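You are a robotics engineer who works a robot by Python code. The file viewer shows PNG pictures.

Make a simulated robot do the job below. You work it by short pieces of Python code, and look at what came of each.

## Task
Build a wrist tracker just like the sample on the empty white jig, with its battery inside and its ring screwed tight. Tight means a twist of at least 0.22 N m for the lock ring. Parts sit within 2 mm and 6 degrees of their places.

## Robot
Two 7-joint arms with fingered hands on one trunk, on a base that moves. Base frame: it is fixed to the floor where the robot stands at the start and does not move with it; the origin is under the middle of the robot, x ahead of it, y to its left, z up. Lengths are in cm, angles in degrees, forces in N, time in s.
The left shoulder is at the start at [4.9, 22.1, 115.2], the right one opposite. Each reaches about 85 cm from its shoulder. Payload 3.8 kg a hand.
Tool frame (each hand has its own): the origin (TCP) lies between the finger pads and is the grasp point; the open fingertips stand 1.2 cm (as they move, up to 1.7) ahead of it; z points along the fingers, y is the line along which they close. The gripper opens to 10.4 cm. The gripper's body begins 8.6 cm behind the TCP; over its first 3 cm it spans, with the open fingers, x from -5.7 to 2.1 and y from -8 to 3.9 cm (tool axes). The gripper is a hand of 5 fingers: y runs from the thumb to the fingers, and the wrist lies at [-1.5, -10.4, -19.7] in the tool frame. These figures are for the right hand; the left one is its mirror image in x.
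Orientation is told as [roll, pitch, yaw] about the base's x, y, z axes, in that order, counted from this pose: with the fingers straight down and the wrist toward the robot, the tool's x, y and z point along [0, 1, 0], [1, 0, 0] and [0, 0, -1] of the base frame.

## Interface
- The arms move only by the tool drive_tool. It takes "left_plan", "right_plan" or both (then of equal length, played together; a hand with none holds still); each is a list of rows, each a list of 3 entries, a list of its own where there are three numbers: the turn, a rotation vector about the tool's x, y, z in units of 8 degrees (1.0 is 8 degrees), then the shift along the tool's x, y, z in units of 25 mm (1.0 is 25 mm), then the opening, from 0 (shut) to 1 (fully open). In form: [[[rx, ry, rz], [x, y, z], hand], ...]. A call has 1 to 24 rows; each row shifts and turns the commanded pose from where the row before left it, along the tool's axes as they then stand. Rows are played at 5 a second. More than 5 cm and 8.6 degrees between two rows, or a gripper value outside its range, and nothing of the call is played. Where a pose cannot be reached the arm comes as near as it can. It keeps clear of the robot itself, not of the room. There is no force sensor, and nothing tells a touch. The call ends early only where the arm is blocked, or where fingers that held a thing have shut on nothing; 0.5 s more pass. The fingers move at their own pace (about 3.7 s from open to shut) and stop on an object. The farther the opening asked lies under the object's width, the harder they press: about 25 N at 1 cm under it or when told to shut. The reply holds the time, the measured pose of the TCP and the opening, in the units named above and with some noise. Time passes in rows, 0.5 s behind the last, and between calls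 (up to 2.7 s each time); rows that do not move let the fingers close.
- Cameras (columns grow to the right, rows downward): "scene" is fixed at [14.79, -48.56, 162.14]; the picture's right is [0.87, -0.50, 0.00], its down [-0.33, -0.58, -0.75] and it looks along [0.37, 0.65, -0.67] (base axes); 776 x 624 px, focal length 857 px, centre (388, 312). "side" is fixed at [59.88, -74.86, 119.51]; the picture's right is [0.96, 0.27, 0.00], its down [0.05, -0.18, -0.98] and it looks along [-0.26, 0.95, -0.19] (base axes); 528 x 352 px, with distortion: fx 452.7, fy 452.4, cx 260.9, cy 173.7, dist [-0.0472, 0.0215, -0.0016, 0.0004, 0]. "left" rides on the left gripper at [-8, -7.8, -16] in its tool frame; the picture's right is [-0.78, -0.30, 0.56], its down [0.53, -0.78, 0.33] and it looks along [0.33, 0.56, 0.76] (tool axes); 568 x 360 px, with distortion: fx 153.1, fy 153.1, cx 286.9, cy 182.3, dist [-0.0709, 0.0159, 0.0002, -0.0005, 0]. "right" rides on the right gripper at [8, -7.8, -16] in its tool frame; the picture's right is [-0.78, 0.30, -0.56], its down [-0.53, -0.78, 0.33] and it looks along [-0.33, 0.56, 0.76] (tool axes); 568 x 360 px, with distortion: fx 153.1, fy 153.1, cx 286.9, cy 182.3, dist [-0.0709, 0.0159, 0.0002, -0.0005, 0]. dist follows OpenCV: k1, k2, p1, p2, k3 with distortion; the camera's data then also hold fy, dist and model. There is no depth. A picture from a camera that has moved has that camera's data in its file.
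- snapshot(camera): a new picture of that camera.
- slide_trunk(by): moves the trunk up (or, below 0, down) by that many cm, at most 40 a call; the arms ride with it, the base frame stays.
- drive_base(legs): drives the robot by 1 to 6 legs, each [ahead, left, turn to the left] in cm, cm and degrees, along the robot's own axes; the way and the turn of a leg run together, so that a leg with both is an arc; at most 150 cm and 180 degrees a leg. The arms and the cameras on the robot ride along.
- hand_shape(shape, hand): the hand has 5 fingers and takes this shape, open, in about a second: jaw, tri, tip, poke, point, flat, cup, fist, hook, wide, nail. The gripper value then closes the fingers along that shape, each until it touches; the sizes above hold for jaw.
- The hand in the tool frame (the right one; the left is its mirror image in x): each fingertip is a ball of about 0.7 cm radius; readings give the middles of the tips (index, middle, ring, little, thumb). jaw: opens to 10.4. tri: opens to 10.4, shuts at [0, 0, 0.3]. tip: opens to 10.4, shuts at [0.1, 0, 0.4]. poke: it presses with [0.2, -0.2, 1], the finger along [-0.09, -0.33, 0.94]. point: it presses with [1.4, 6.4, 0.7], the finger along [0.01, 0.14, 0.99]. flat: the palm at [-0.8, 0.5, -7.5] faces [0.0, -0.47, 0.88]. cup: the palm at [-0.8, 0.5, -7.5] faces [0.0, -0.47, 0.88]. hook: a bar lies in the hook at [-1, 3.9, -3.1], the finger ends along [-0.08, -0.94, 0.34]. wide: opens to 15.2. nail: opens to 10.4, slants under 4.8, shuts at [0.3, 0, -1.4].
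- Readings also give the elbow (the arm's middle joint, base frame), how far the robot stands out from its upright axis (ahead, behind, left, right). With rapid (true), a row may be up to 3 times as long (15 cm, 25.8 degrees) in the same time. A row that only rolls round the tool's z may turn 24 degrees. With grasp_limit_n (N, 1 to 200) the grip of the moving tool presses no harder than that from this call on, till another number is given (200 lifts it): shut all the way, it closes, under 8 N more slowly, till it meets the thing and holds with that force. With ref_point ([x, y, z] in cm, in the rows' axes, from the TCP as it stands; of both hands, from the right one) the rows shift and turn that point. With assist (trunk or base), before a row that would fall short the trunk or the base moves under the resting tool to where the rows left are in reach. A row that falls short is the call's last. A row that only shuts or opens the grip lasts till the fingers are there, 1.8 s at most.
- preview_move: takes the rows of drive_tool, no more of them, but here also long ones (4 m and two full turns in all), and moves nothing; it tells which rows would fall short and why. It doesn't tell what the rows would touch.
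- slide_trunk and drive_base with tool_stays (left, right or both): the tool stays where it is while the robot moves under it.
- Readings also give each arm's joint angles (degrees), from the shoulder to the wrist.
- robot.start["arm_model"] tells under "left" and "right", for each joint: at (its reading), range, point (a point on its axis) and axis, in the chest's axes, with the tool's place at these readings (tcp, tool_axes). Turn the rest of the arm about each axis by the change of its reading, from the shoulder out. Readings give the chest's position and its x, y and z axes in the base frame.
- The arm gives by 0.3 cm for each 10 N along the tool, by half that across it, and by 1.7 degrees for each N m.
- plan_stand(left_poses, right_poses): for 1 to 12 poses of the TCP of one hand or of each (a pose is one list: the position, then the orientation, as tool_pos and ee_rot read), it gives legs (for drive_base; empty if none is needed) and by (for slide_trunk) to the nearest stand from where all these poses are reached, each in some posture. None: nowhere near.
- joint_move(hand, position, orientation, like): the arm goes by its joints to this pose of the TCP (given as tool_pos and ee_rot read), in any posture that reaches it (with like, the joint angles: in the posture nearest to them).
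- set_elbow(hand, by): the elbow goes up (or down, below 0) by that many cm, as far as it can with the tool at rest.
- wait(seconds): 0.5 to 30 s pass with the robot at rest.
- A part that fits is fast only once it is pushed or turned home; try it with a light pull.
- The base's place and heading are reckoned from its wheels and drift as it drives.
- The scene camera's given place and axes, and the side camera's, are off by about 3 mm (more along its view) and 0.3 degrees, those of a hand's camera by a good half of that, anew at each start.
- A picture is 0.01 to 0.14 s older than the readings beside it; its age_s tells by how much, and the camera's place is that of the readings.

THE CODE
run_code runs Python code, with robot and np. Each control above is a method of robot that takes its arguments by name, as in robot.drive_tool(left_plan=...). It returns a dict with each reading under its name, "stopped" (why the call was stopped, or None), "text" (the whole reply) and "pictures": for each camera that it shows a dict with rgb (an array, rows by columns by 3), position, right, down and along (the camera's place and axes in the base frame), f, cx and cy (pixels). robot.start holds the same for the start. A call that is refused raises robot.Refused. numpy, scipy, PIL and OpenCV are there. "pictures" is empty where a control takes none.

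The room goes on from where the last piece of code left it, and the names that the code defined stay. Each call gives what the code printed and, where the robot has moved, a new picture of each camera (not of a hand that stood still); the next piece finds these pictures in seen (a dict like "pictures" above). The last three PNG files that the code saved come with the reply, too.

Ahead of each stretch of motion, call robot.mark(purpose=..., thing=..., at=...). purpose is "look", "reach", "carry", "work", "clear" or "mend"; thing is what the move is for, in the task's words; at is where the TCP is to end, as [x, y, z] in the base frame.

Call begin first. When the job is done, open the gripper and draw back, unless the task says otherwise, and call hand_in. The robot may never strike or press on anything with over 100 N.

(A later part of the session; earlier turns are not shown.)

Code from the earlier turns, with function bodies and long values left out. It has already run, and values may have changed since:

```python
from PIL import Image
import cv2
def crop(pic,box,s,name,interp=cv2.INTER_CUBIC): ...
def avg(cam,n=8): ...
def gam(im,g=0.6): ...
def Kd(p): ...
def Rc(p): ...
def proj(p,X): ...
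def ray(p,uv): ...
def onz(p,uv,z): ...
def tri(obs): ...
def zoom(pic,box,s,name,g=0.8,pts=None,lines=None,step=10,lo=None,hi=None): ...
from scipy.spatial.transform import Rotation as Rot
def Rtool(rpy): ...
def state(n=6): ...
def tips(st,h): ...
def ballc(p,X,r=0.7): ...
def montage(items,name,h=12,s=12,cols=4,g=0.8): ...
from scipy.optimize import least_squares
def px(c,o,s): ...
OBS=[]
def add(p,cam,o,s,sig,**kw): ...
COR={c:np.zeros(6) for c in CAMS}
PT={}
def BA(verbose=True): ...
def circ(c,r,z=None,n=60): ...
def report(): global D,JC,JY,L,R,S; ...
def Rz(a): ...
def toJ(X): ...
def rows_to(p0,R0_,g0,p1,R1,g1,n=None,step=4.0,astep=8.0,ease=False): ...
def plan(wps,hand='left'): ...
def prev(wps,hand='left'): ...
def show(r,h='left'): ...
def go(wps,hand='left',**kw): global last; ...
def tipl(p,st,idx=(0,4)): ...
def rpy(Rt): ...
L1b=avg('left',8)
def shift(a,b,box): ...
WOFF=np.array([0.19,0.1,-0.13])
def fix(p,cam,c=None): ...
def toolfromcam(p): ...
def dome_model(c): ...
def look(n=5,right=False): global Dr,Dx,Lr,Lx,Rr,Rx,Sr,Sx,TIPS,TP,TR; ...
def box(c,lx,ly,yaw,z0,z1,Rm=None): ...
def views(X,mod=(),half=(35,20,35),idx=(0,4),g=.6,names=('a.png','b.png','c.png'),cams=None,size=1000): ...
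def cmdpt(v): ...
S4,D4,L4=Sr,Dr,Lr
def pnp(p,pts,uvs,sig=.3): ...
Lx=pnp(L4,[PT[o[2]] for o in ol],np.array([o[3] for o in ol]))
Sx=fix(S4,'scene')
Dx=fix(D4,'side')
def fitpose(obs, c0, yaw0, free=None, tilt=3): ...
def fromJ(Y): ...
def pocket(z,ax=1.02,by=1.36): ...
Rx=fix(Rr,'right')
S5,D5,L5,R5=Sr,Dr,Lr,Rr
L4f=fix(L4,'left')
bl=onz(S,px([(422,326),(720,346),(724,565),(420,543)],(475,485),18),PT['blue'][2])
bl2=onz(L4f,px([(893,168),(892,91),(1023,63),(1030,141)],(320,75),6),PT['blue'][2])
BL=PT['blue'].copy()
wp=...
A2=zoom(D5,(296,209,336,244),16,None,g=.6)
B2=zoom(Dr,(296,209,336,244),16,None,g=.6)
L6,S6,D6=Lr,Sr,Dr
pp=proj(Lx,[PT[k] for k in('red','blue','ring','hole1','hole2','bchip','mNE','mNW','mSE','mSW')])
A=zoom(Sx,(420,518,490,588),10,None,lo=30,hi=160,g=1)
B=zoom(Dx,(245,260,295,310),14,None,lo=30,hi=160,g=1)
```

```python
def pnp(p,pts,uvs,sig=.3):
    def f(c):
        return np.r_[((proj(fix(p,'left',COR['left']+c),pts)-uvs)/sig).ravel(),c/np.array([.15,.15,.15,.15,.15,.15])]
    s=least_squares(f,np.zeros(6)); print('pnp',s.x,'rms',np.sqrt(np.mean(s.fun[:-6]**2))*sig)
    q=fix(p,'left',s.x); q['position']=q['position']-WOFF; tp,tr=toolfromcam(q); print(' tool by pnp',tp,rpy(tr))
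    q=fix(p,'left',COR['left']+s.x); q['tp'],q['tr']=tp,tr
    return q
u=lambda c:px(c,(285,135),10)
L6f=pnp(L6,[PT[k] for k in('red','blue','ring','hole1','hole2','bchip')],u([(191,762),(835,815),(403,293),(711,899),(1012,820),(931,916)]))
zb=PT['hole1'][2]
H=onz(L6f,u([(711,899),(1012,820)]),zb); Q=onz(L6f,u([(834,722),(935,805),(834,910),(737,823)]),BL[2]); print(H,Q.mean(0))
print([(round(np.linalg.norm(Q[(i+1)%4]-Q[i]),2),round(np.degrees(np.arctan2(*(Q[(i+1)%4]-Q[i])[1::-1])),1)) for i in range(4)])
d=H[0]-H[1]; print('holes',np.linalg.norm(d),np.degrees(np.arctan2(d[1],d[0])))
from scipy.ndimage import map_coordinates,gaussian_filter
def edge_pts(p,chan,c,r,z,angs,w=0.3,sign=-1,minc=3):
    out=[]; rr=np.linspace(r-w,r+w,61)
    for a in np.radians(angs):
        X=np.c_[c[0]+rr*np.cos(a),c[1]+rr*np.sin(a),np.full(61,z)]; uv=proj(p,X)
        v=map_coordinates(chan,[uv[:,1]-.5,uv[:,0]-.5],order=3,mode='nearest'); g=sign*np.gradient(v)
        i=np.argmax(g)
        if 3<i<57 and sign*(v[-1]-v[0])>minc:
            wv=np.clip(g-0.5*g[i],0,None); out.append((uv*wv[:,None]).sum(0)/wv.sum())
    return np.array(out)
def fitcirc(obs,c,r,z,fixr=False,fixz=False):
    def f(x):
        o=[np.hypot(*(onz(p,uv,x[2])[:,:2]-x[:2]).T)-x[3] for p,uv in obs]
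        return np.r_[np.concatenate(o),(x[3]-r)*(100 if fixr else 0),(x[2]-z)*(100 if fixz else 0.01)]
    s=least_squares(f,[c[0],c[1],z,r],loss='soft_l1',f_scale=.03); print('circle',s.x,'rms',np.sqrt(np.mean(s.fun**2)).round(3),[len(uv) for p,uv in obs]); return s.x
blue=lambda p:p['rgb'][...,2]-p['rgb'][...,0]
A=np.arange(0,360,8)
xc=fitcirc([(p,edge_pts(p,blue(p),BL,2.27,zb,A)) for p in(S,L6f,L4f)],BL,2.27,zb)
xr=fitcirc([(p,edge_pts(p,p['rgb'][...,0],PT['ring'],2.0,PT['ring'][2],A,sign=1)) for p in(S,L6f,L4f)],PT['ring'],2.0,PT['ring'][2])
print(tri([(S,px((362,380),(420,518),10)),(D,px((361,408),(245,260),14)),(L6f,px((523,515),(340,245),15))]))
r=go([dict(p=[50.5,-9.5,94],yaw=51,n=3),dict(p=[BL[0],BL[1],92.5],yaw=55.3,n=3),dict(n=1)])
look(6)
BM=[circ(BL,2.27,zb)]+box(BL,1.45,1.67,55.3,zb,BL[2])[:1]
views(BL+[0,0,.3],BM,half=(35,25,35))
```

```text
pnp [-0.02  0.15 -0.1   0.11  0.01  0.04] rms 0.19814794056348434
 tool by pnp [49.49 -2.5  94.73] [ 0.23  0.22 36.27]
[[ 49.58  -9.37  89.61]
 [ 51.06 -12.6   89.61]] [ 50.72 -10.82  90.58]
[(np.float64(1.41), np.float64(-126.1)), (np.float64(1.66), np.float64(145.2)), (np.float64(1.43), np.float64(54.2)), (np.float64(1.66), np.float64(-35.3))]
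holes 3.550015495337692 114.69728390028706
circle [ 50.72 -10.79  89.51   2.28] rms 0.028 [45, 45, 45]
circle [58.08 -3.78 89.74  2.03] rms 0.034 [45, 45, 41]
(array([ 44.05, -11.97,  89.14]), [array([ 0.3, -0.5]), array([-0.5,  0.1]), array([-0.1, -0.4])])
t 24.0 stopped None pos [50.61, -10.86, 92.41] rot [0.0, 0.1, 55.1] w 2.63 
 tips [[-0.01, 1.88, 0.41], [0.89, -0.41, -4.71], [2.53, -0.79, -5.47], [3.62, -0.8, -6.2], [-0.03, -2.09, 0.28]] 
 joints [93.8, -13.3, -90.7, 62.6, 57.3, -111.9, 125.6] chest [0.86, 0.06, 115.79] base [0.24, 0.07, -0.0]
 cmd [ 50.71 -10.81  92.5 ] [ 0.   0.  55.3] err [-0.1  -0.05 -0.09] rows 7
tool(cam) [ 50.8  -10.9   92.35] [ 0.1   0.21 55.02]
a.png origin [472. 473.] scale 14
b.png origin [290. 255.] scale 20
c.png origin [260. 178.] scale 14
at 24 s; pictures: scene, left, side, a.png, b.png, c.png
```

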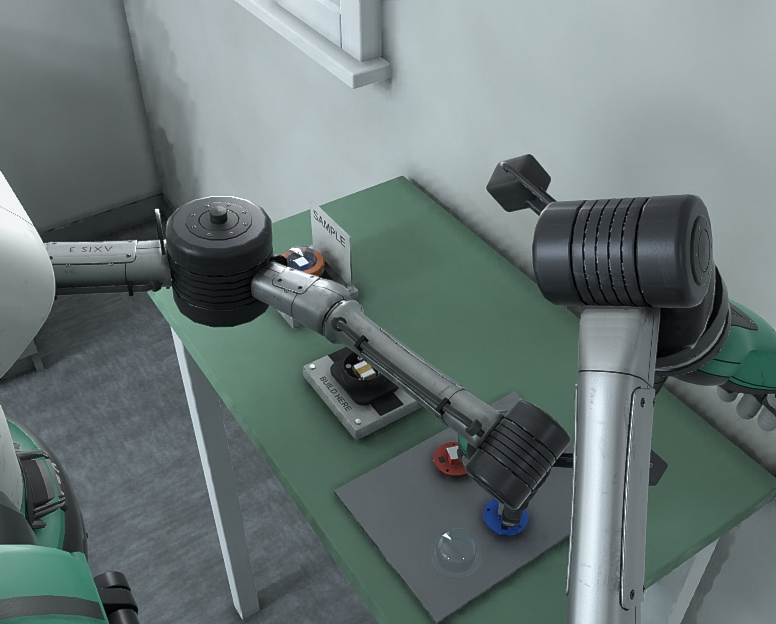

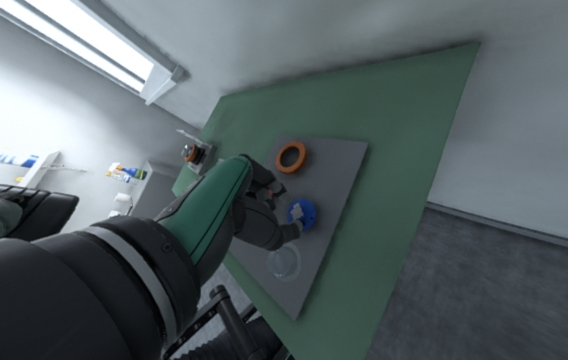

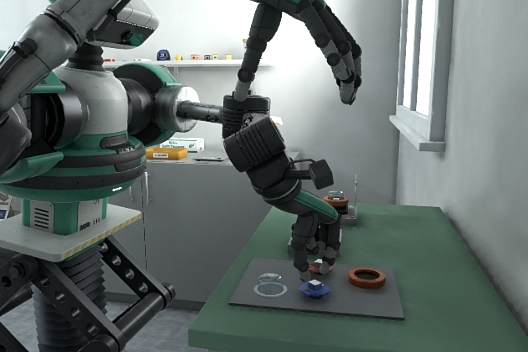

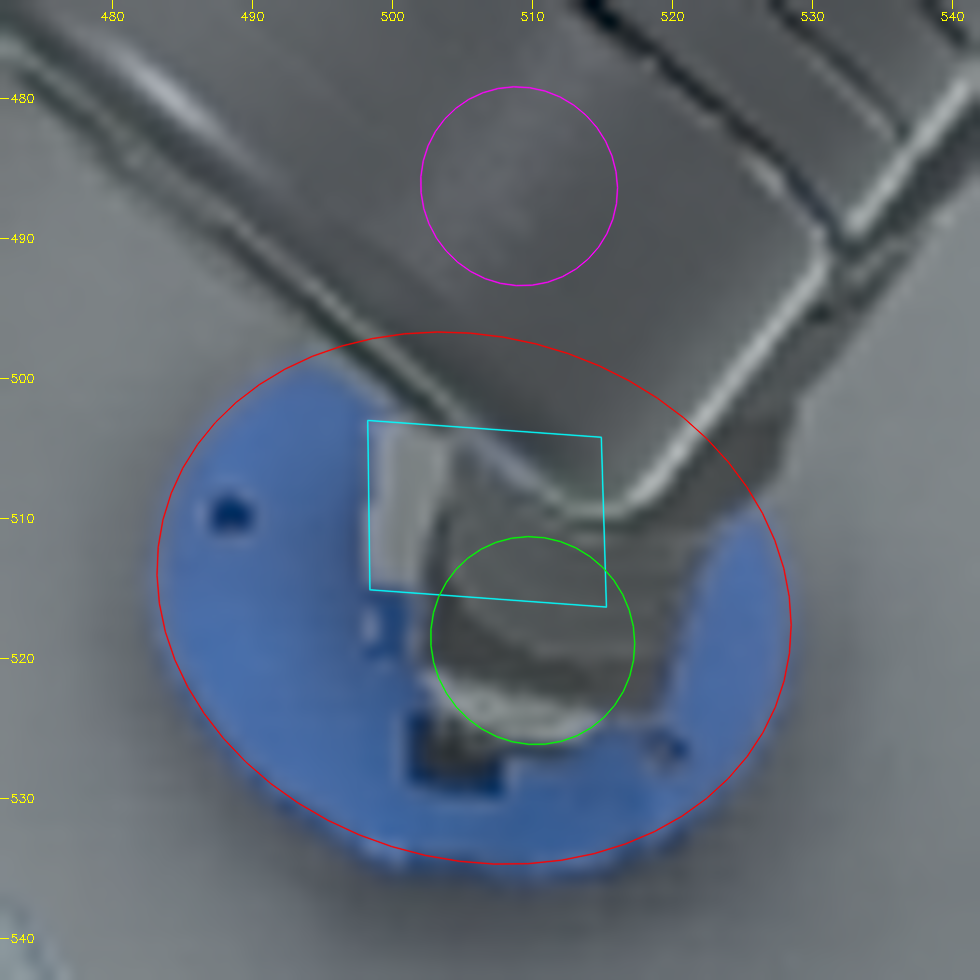

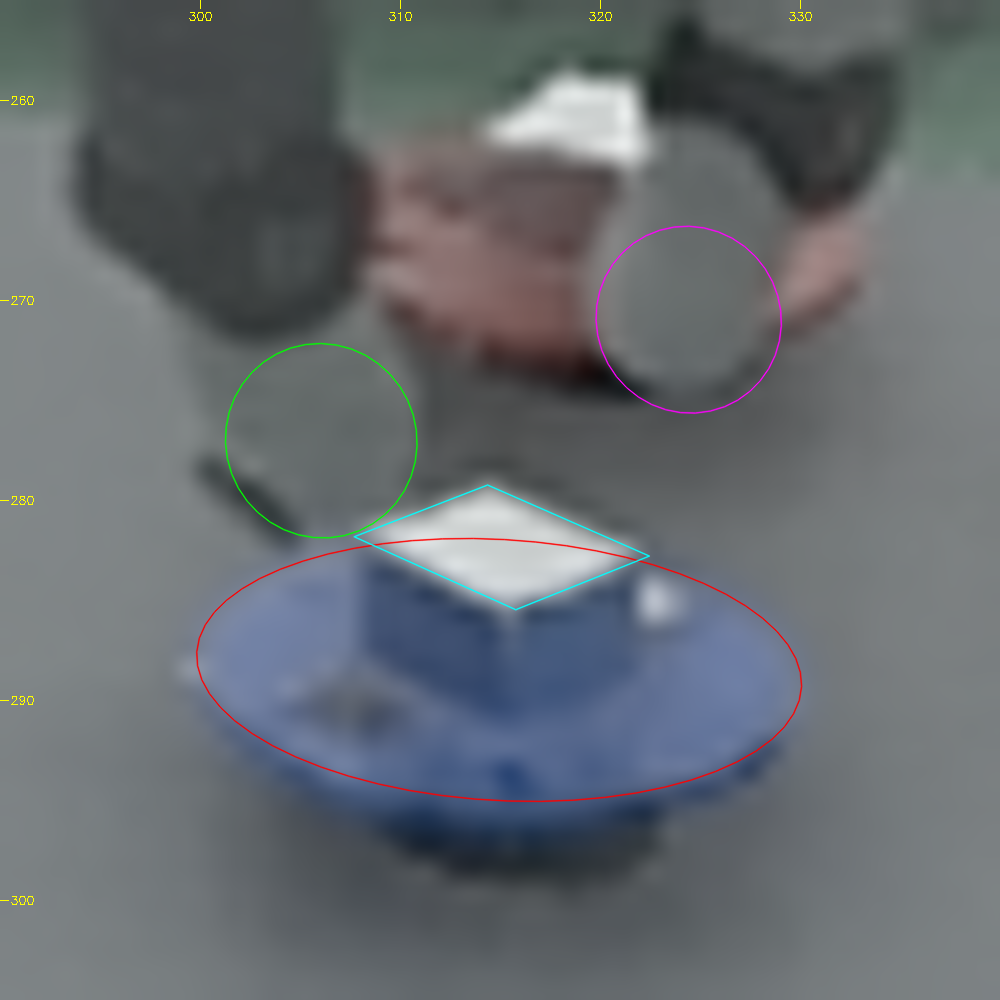

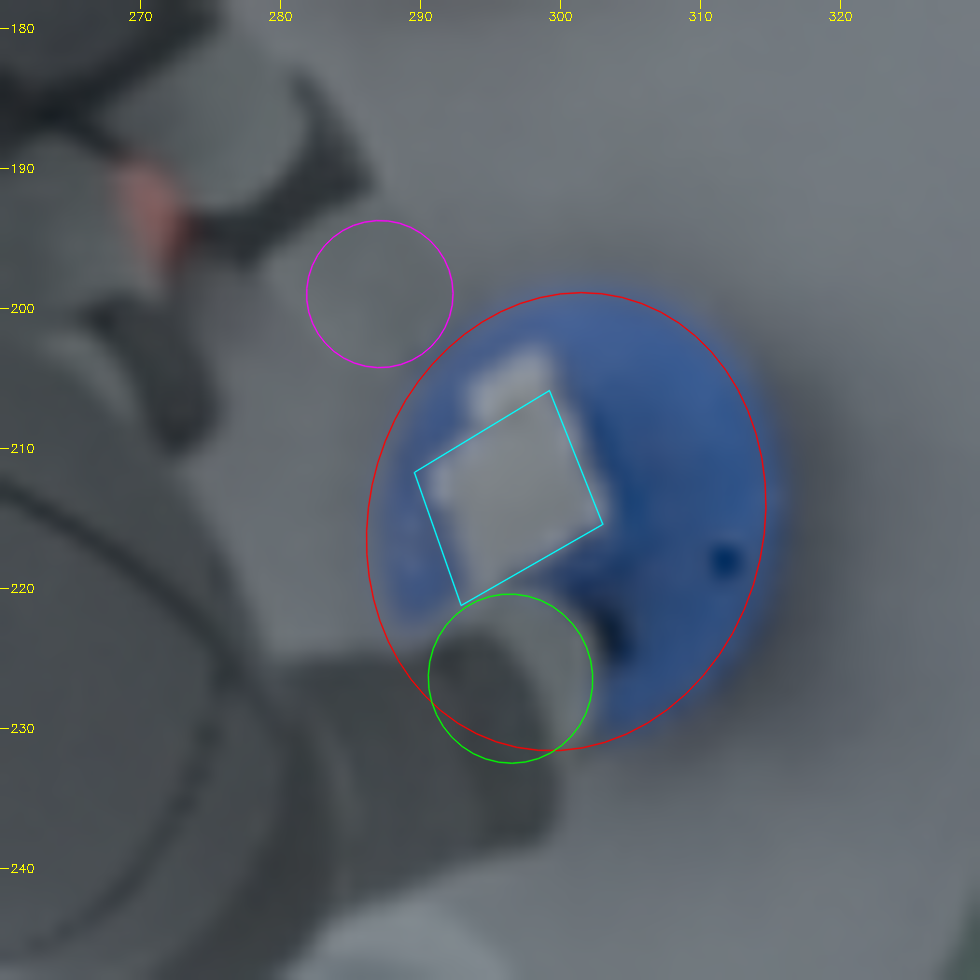

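```python
r=go([dict(p=[BL[0]+0.03,BL[1]+0.03,91.0],w=2.0,yaw=55.2,n=4),dict(n=1)])
r=go([dict(w=0,n=2)],grasp_limit_n=6)
look(6)
views(BL,BM,half=(35,25,25),idx=())
```

```text
t 25.3 stopped None pos [50.51, -10.89, 90.94] rot [0.0, 0.1, 55.1] w 1.76 
 tips [[0.02, 1.69, 0.4], [0.89, -0.41, -4.71], [2.53, -0.79, -5.47], [3.68, -0.87, -6.17], [0.03, -1.85, 0.29]] 
 joints [92.3, -13.4, -91.6, 62.1, 56.4, -110.7, 126.0] chest [0.86, 0.04, 115.79] base [0.24, 0.07, -0.0]
 cmd [ 50.74 -10.78  91.  ] [ 0.   0.  55.2] err [-0.23 -0.11 -0.06] rows 5
t 26.6 stopped None pos [50.6, -10.8, 91.02] rot [-0.1, 0.1, 55.1] w 0.79 
 tips [[-0.04, 1.12, 0.43], [0.84, -0.33, -5.29], [2.43, -0.78, -5.95], [3.54, -0.81, -6.61], [-0.04, -1.33, 0.26]] 
 joints [92.3, -13.4, -91.5, 62.1, 56.4, -110.8, 126.0] chest [0.84, 0.05, 115.79] base [0.24, 0.07, -0.0]
 cmd [ 50.74 -10.78  91.  ] [ 0.   0.  55.2] err [-0.14 -0.02  0.02] rows 2
tool(cam) [ 50.75 -10.86  91.05] [ 0.16  0.2  54.94]
a.png origin [472. 475.] scale 14
b.png origin [290. 257.] scale 20
c.png origin [266. 187.] scale 20
at 27 s; pictures: scene, left, side, a.png, b.png, c.png
```

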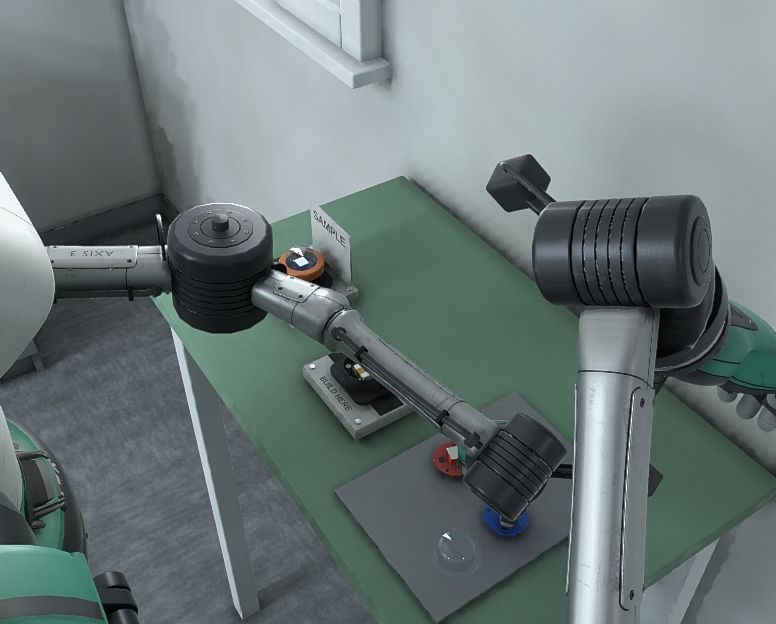

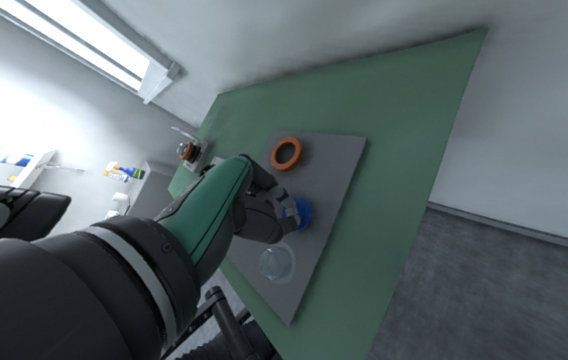

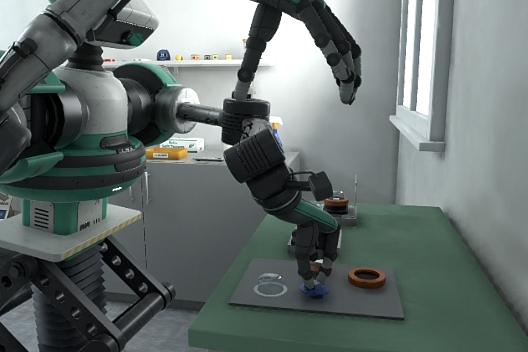

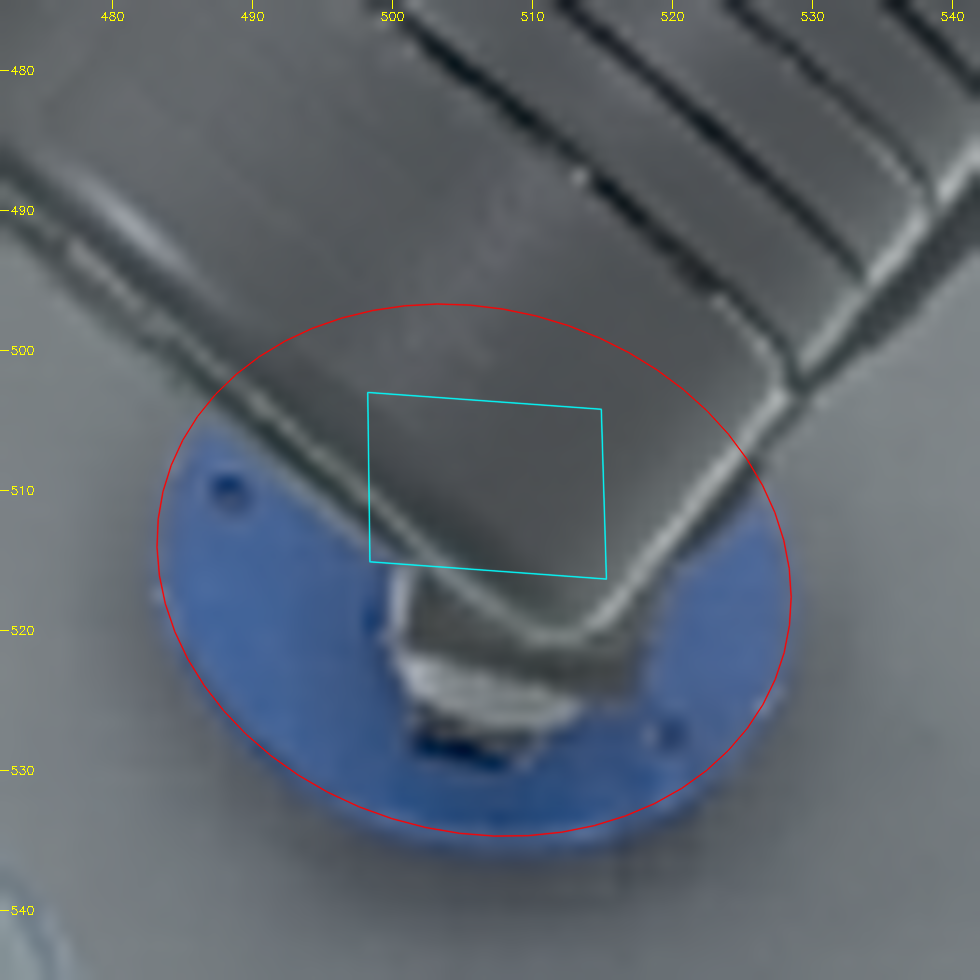

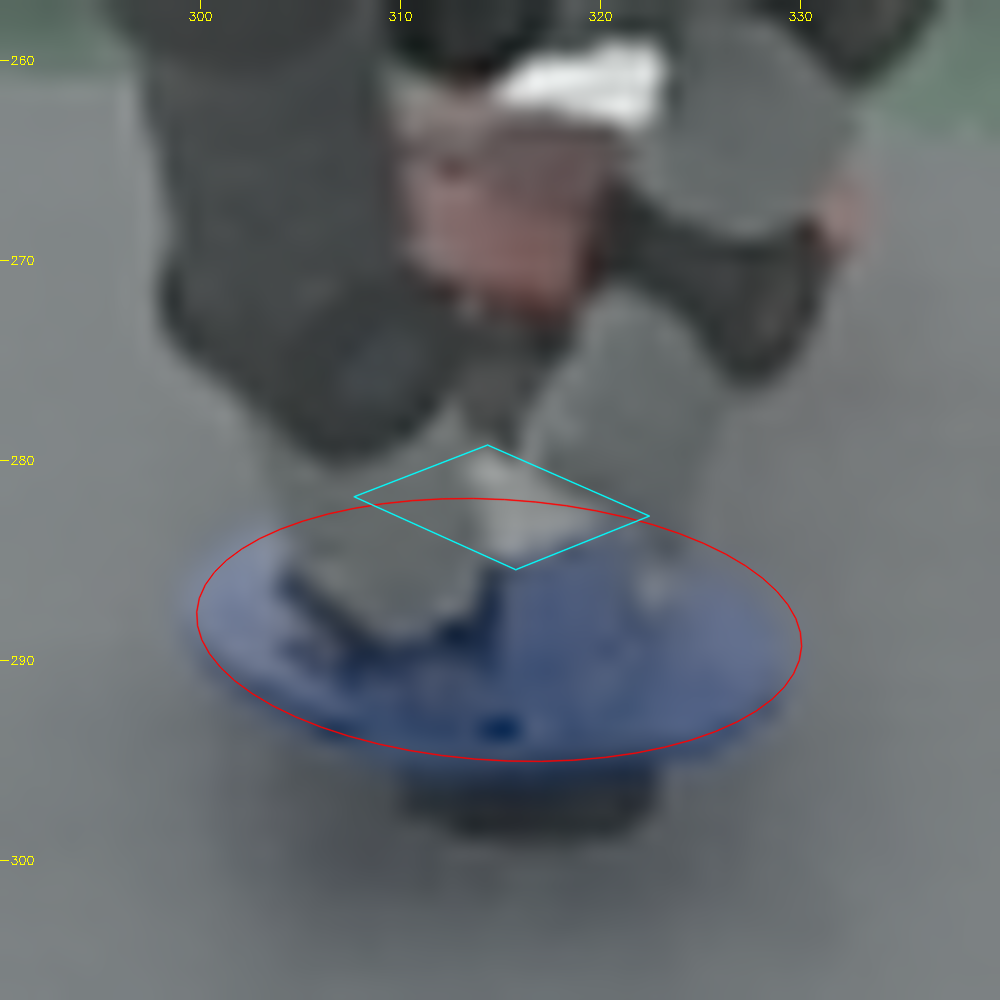

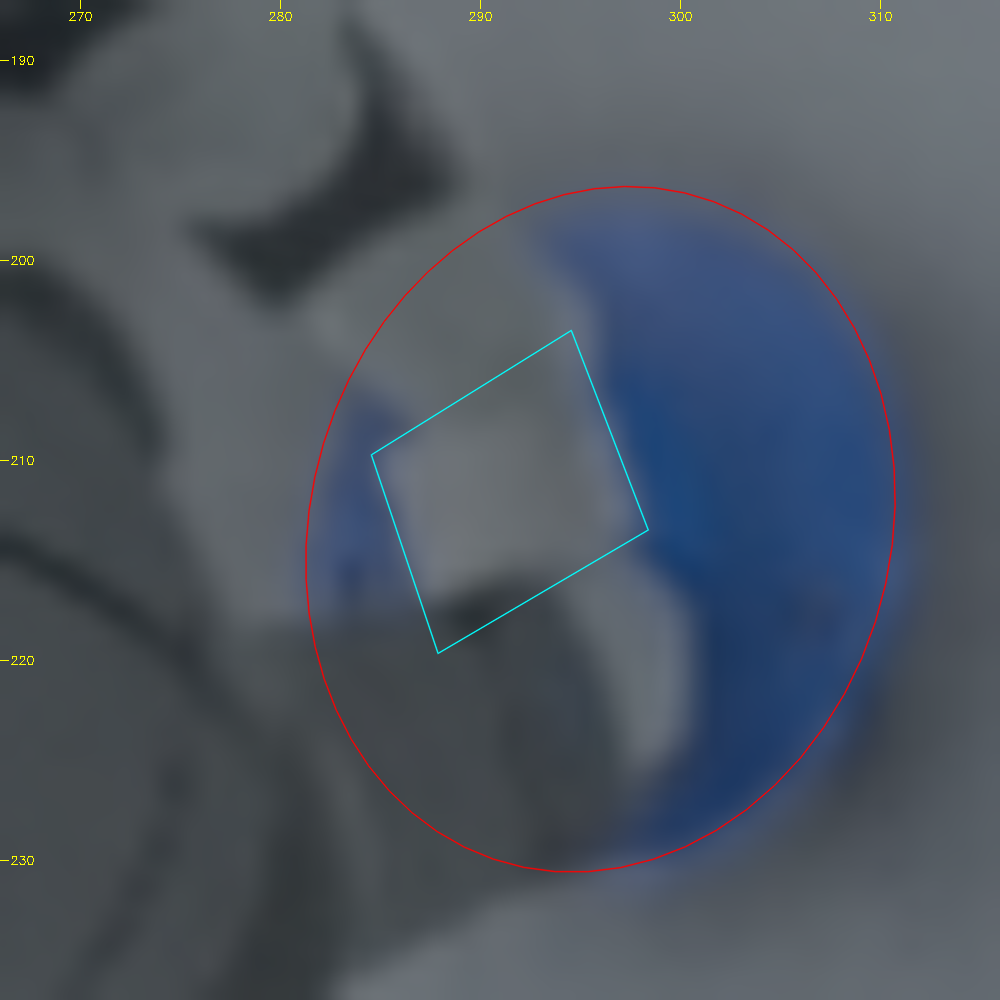

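```python
robot.mark(purpose='carry',thing='blue circuit board',at=[47.35,12.6,93.2])
r=go([dict(d=[0,0,2.4],n=3)])
look(6)
c=BL+[0,0,2.4]
views(c,[circ(c,2.27,zb+2.4)]+box(c,1.45,1.67,55.3,zb,c[2])[:1],half=(35,25,25),idx=())
```

```text
t 27.9 stopped None pos [50.57, -10.85, 93.42] rot [0.0, 0.1, 55.1] w 0.79 
 tips [[-0.04, 1.12, 0.43], [0.8, -0.21, -5.84], [2.5, -0.49, -6.53], [3.61, -0.52, -7.13], [-0.04, -1.33, 0.26]] 
 joints [94.2, -13.2, -89.6, 62.8, 57.0, -112.9, 125.1] chest [0.87, 0.04, 115.79] base [0.24, 0.07, -0.0]
 cmd [ 50.74 -10.78  93.4 ] [ 0.   0.  55.2] err [-0.17 -0.07  0.02] rows 3
tool(cam) [ 50.83 -10.82  93.29] [ 0.25  0.11 55.06]
a.png origin [474. 460.] scale 14
b.png origin [290. 242.] scale 20
c.png origin [266. 187.] scale 20
at 28 s; pictures: scene, left, side, a.png, b.png, c.png
```

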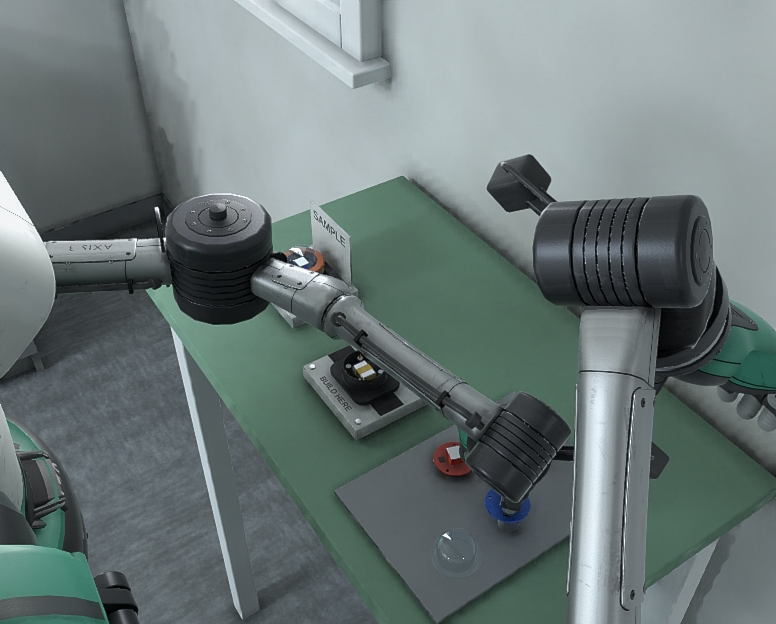

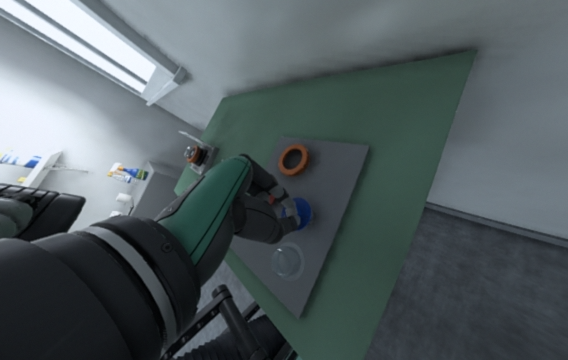

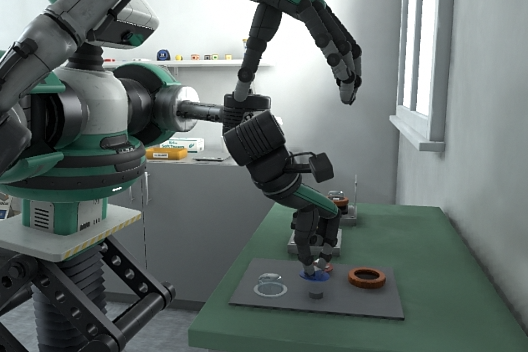

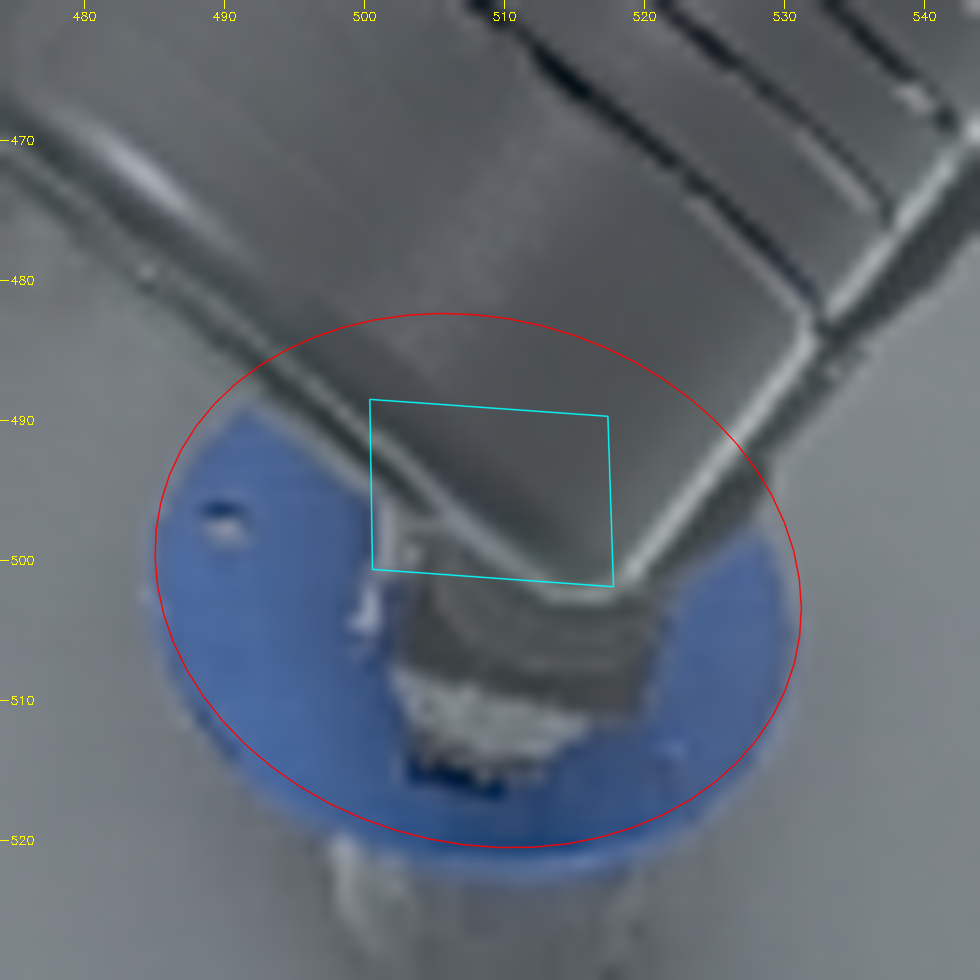

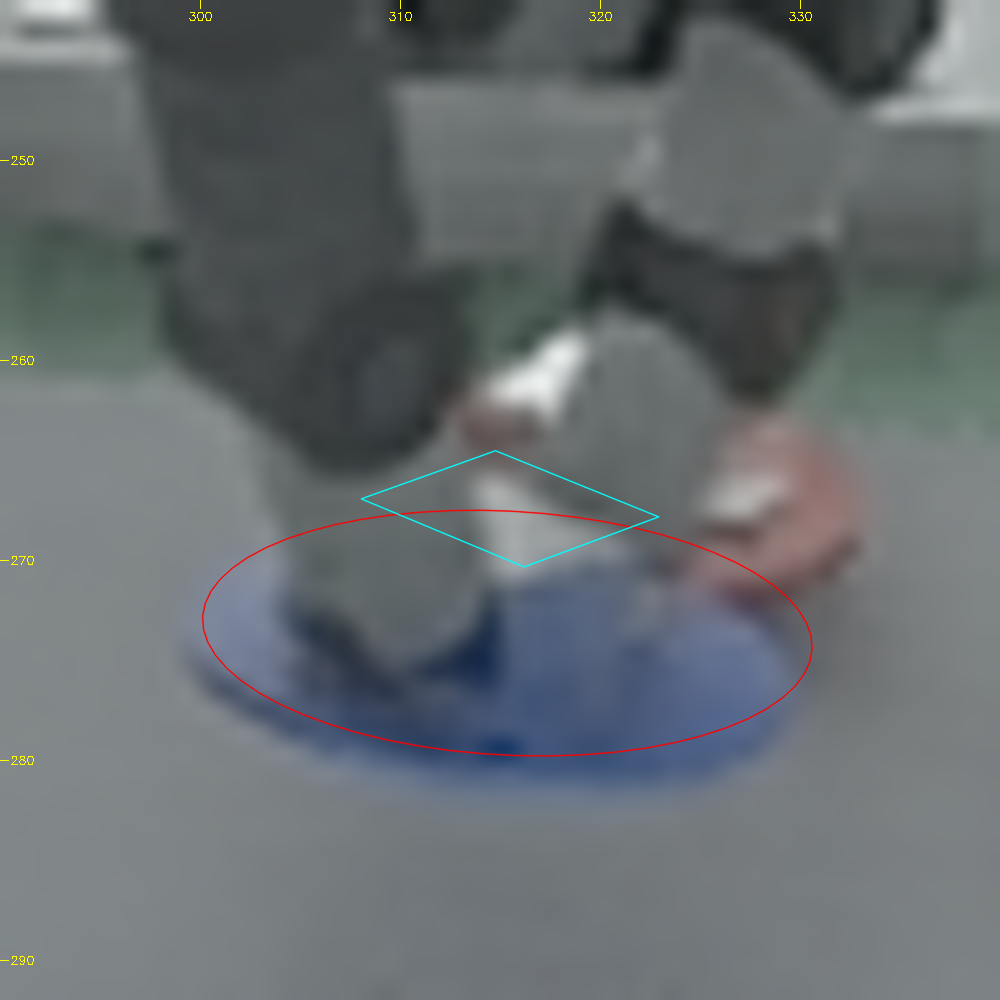

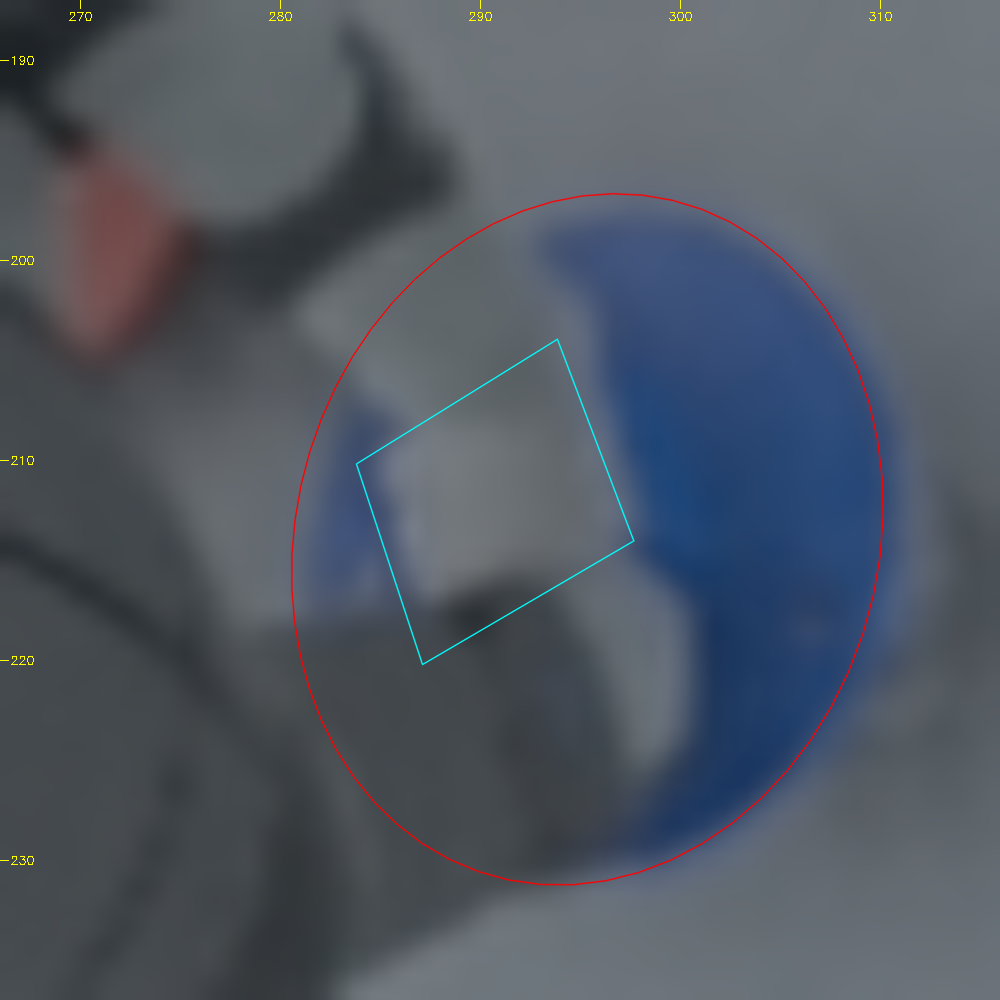

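```python
L7=Lr
r=go([dict(p=[50.2,-7,95.5],yaw=45,n=3),dict(p=[47.7,10.8,95.8],yaw=8,n=7),dict(p=[47.38,12.65,94.7],yaw=4.4,n=3),dict(n=1)])
look(8,right=True)
c=cmdpt([0,-0.05,1.5])
views(c,[],half=(30,20,25),idx=())
```

```text
t 31.0 stopped None pos [47.24, 12.52, 94.63] rot [0.0, -0.1, 4.7] w 0.79 
 tips [[-0.04, 1.12, 0.43], [0.8, -0.21, -5.84], [2.5, -0.49, -6.53], [3.61, -0.52, -7.13], [-0.04, -1.33, 0.26]] 
 joints [103.2, 53.3, -97.6, 127.1, 53.8, -79.3, 83.3] chest [0.91, 0.06, 115.92] base [0.24, 0.07, -0.0]
 cmd [47.38 12.65 94.7 ] [0.  0.  4.4] err [-0.14 -0.13 -0.07] rows 14
tool(cam) [47.4  12.55 94.6 ] [0.1  0.12 4.49]
a.png origin [334. 329.] scale 16
b.png origin [297. 200.] scale 25
c.png origin [270. 189.] scale 20
at 31 s; pictures: scene, left, side, a.png, b.png, c.png
```

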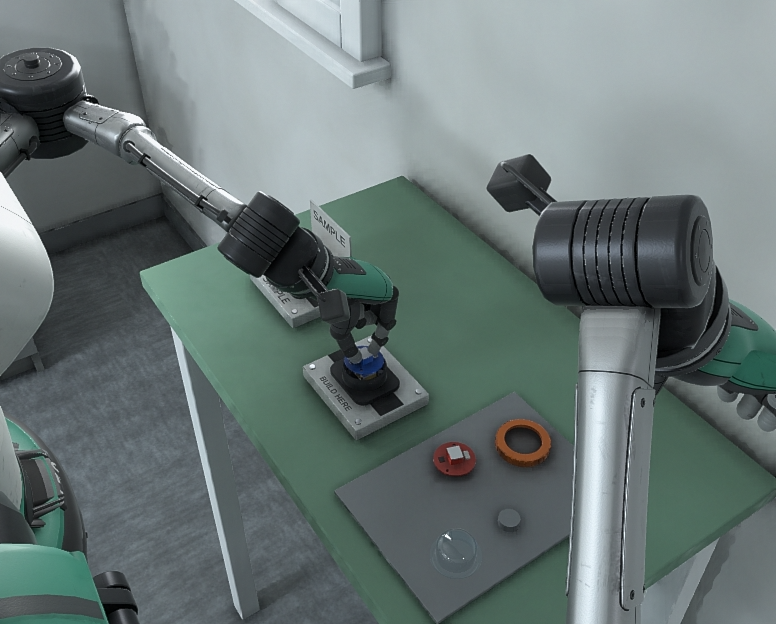

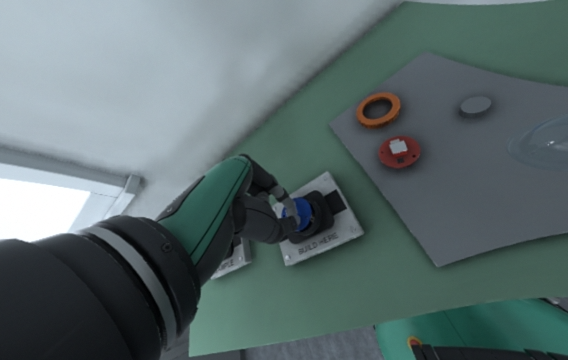

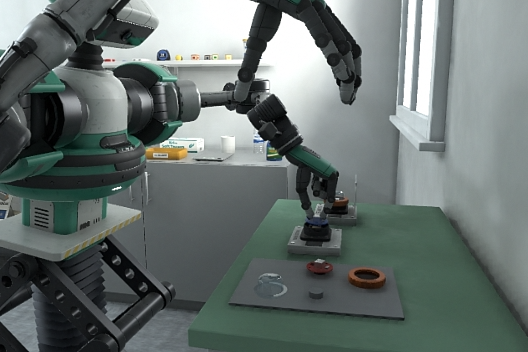

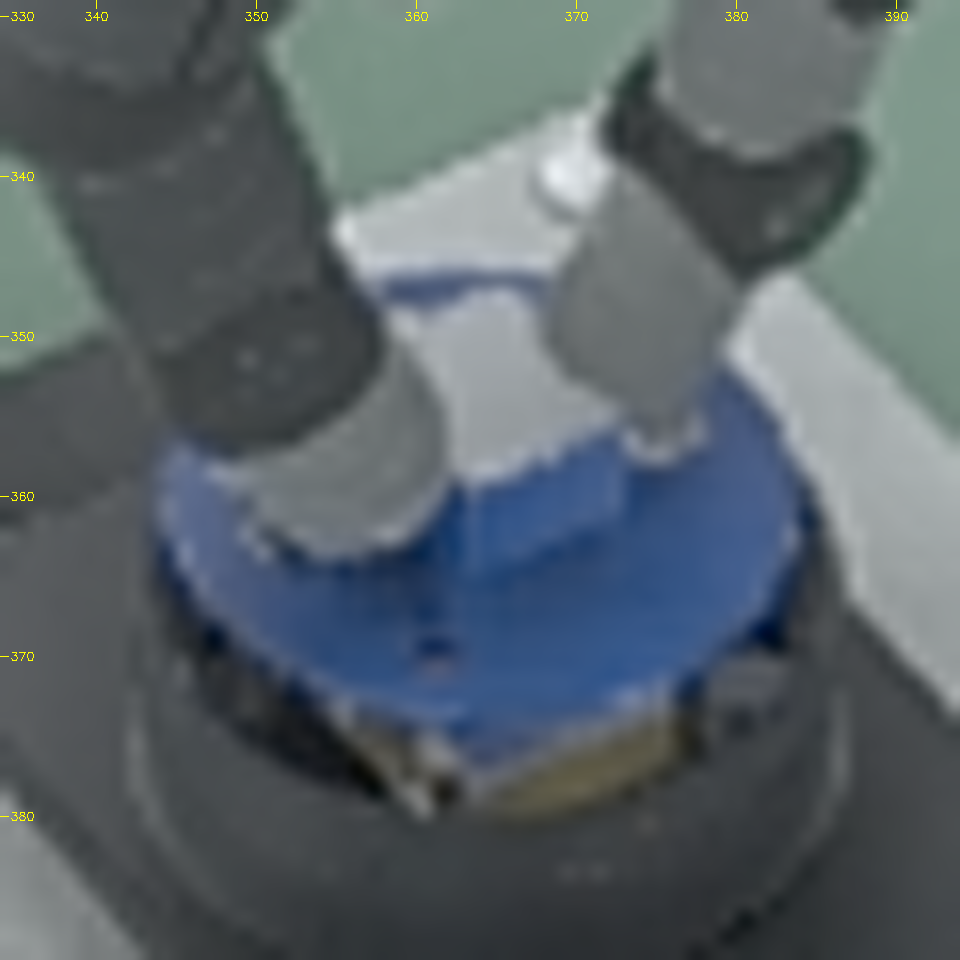

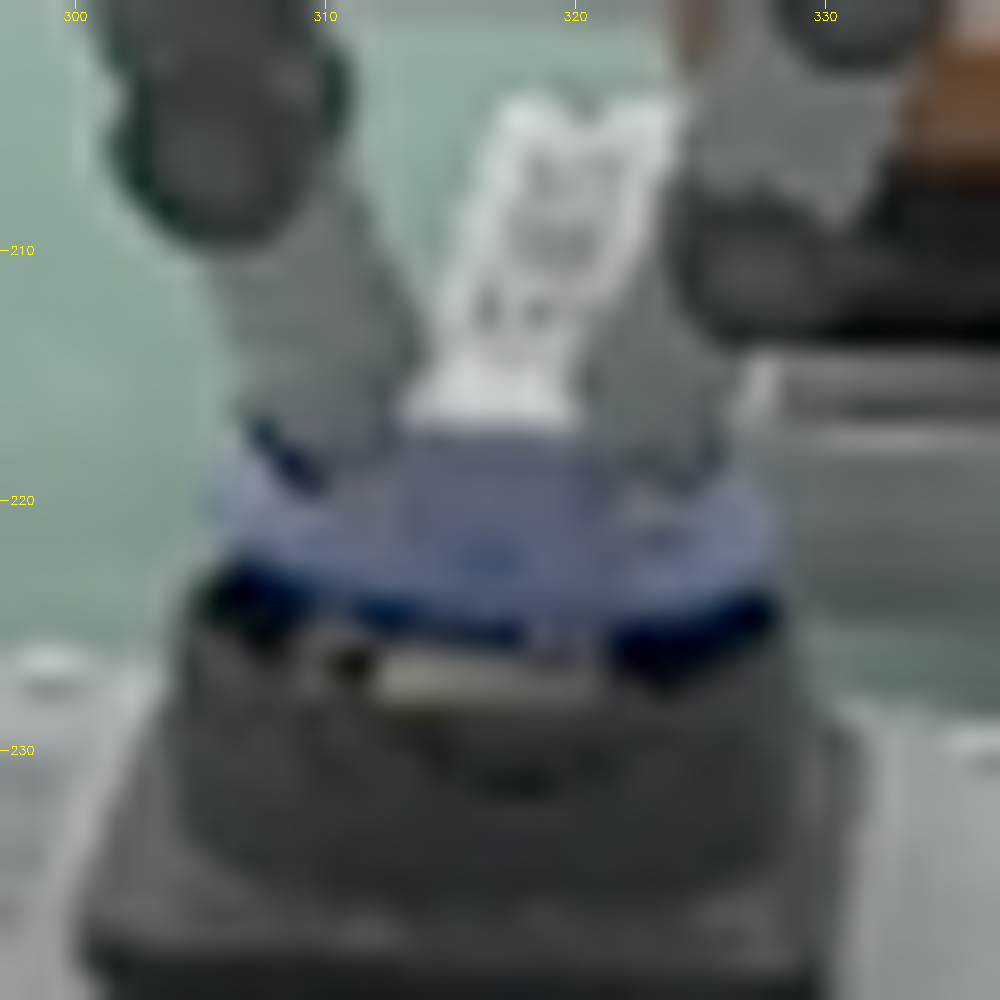

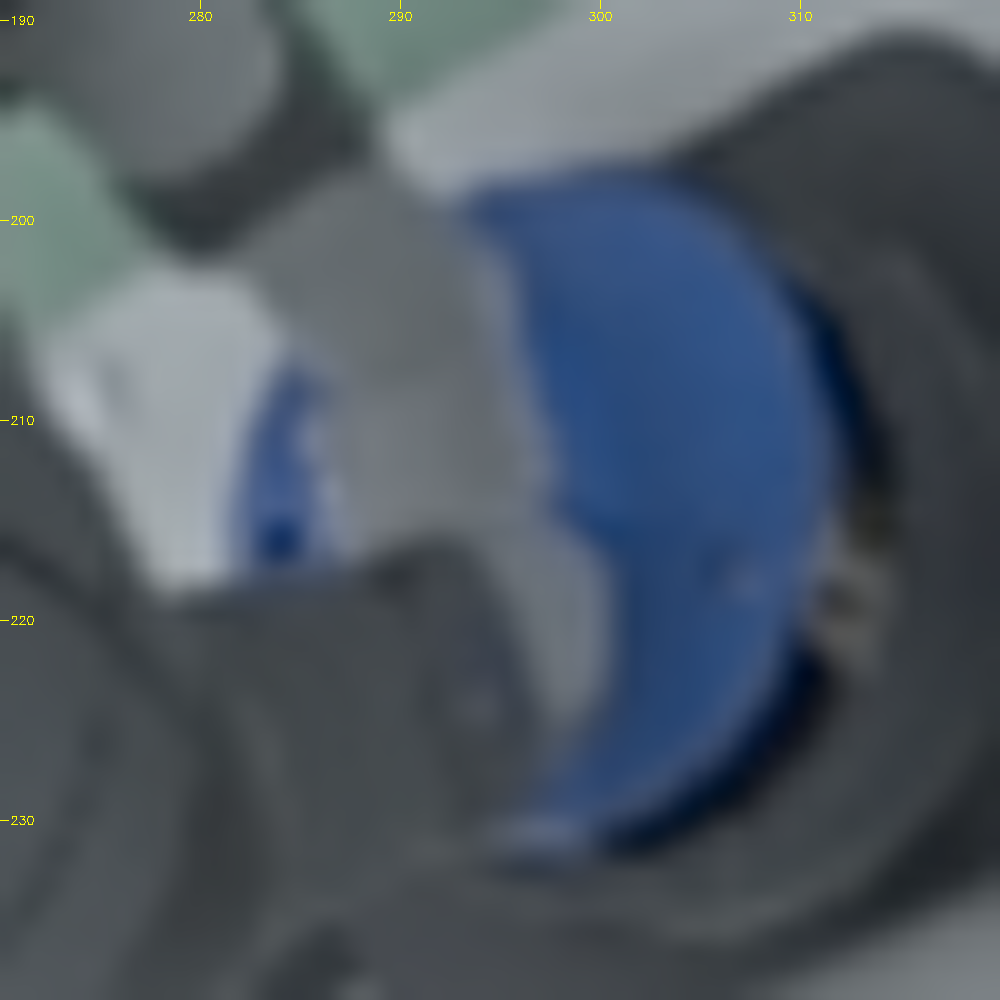

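```python
ol=[o for o in OBS if o[0] is L4]
REF=pnp(L4,[PT[o[2]] for o in ol],np.array([o[3] for o in ol]))
zj=PT['jSE'][2]
FEAT=[PT[k] for k in('sNW','stW','stE','jSE','jNW','red')]+[fromJ([-3.9,1.8,zj])[0],fromJ([-3.9,-2.2,zj])[0],fromJ([-3.9,0,zj])[0]]
def autopnp(Lr,feat=None,ref=None,h=7):
    feat=FEAT if feat is None else feat; ref=REF if ref is None else ref
    q=fix(Lr,'left'); pts=[];uvs=[]
    G=Lr['rgb'].mean(2).astype(np.float32); Gr=ref['rgb'].mean(2)
    for X in feat:
        c=proj(q,X)[0]; x0,y0=int(c[0])-h,int(c[1])-h
        gx,gy=np.meshgrid(np.arange(x0,x0+2*h+1)+.5,np.arange(y0,y0+2*h+1)+.5)
        uv=proj(ref,onz(q,np.c_[gx.ravel(),gy.ravel()],X[2]))
        T=map_coordinates(Gr,[uv[:,1]-.5,uv[:,0]-.5],order=3).reshape(gx.shape).astype(np.float32)
        try:
            cc,W=cv2.findTransformECC(T,G,np.array([[1,0,x0],[0,1,y0]],np.float32),cv2.MOTION_TRANSLATION,(3,100,1e-6),None,1)
        except Exception as e: continue
        d=W[:,2]-[x0,y0]
        if cc>0.93 and np.abs(d).max()<4: pts.append(X);uvs.append(c+d)
    print('features',len(pts),end=' ')
    return pnp(Lr,pts,np.array(uvs),.2)
Lx=autopnp(Lr)
# board model in its own frame (x toward the connector), origin at the middle of its top face
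BY0=54.65; bc=np.array([50.715,-10.80,zb])
H1=((PT['hole1']+H[0])/2-bc)@Rz(BY0); H2=((PT['hole2']+H[1])/2-bc)@Rz(BY0); print(H1,H2)
def ring_res(p,uv,c,Rm,r,dz):
    v=ray(p,uv); n=Rm[:,2]; c=c+n*dz; t=((c-p['position'])@n)/(v@n)
    return np.linalg.norm(p['position']+v*t[:,None]-c,axis=1)-r
def fitdisc(edges,obs,c0,yaw0,r=2.27,th=.17):
    def f(x):
        Rm=Rot.from_euler('xyz',x[3:6],degrees=True).as_matrix()
        o=[(proj(p,x[:3]+Rm@np.array(m,float))[0]-uv)/s for p,m,uv,s in obs]
        o+=[np.minimum(ring_res(p,uv,x[:3],Rm,x[6],0),ring_res(p,uv,x[:3],Rm,x[6],-th))/s for p,uv,s in edges]
        return np.r_[np.concatenate(o),x[3:5]/15,(x[6]-r)/.02,(x[5]-yaw0)/20]
    s=least_squares(f,np.r_[c0,0,0,yaw0,r],loss='soft_l1'); sd=np.sqrt(np.diag(np.linalg.inv(s.jac.T@s.jac)))
    print('pose',s.x,'sd',sd,'\n res',np.round(s.fun,1)); return s.x
ES=px([(400,275),(450,270),(520,276),(735,372),(772,425),(800,480),(803,540),(775,610),(700,682),(400,722),(330,703),(260,662),(200,597),(160,520),(160,465)],(334,329),16)
EL=px([(500,180),(600,162),(700,193),(770,262),(820,360),(845,470),(825,585),(775,700),(690,800),(600,845),(520,853),(228,540),(240,450),(280,360)],(270,189),20)
ED=px([(205,505),(782,525),(500,630),(350,605),(680,620)],(297,200),25)
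a,b,h=.72,.83,.97
ob=[(Sx,H2,px((435,656),(334,329),16),.3),(Lx,H1,px((280,540),(270,189),20),.3),(Lx,H2,px((728,572),(270,189),20),.4),
    (Sx,(-a,-b,h),px((470,487),(334,329),16),.3),(Sx,(a,-b,h),px((630,415),(334,329),16),.4),(Sx,(-a,-b,0),px((472,582),(334,329),16),.4),(Sx,(a,-b,0),px((628,510),(334,329),16),.4),(Sx,(a,b,h),px((508,280),(334,329),16),.5),
    (Dx,(-a,-b,h),px((405,428),(297,200),25),.4),(Dx,(a,-b,h),px((590,437),(297,200),25),.4)]
xb=fitdisc([(Sx,ES,.05),(Lx,EL,.05),(Dx,ED,.2)],ob,c,4)
def board_model(x):
    Rm=Rot.from_euler('xyz',x[3:6],degrees=True).as_matrix(); T=lambda m:np.array(m)@Rm.T+x[:3]
    return [T(circ([0,0,0],2.27)),T(circ([0,0,-.17],2.27)),T(box([0,0],1.44,1.66,0,0,.97)[0]),T(circ(H1,.15)),T(circ(H2,.15))],T([H1,H2])
m,hh=board_model(xb); print(toJ(xb[:3]),toJ(hh))
views(xb[:3],m,half=(30,20,32),idx=(),cams=(Sx,Dx,Rx))
```

```text
pnp [ 0.02  0.01  0.01 -0.03 -0.    0.08] rms 0.1481109355634216
 tool by pnp [47.49 12.56 93.91] [ 0.18 -0.13  4.01]
features 9 pnp [-0.01 -0.01  0.04  0.    0.02  0.02] rms 0.10033416995915685
 tool by pnp [47.44 12.57 94.58] [0.11 0.1  4.51]
[0.51 1.75 0.  ] [-1.25 -1.34  0.  ]
pose [47.32 12.63 93.11  0.7   4.19  4.35  2.31] sd [0.02 0.03 0.04 0.77 0.89 0.87 0.02] 
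 res [ 0.3  0.9  1.2  1.6  1.6  0.3 -0.5  0.7  1.3  0.9 -1.8  1.3  0.4  1.6  0.3  0.4  0.  -0.9 -0.3  0.4 -0.6 -0.5 -1.1 -1.4 -1.8 -0.4  0.2  0.2  0.7
  0.6  0.9  0.2 -0.9 -0.  -0.1 -0.6  0.8  1.2  0.1 -0.3  0.8  0.4  0.7  1.2  0.5 -0.8  0.5  1.   0.3 -0.1  0.4  0.3  0.4 -0.4  0.   0.3  1.8  0. ]
[[ 0.01  0.04 93.11]] [[ 0.5   1.8  93.1 ]
 [-1.23 -1.31 93.19]]
a.png origin [334. 329.] scale 16
b.png origin [297. 201.] scale 25
c.png origin [-19. 114.] scale 15
at 31 s; pictures: a.png, b.png, c.png
```

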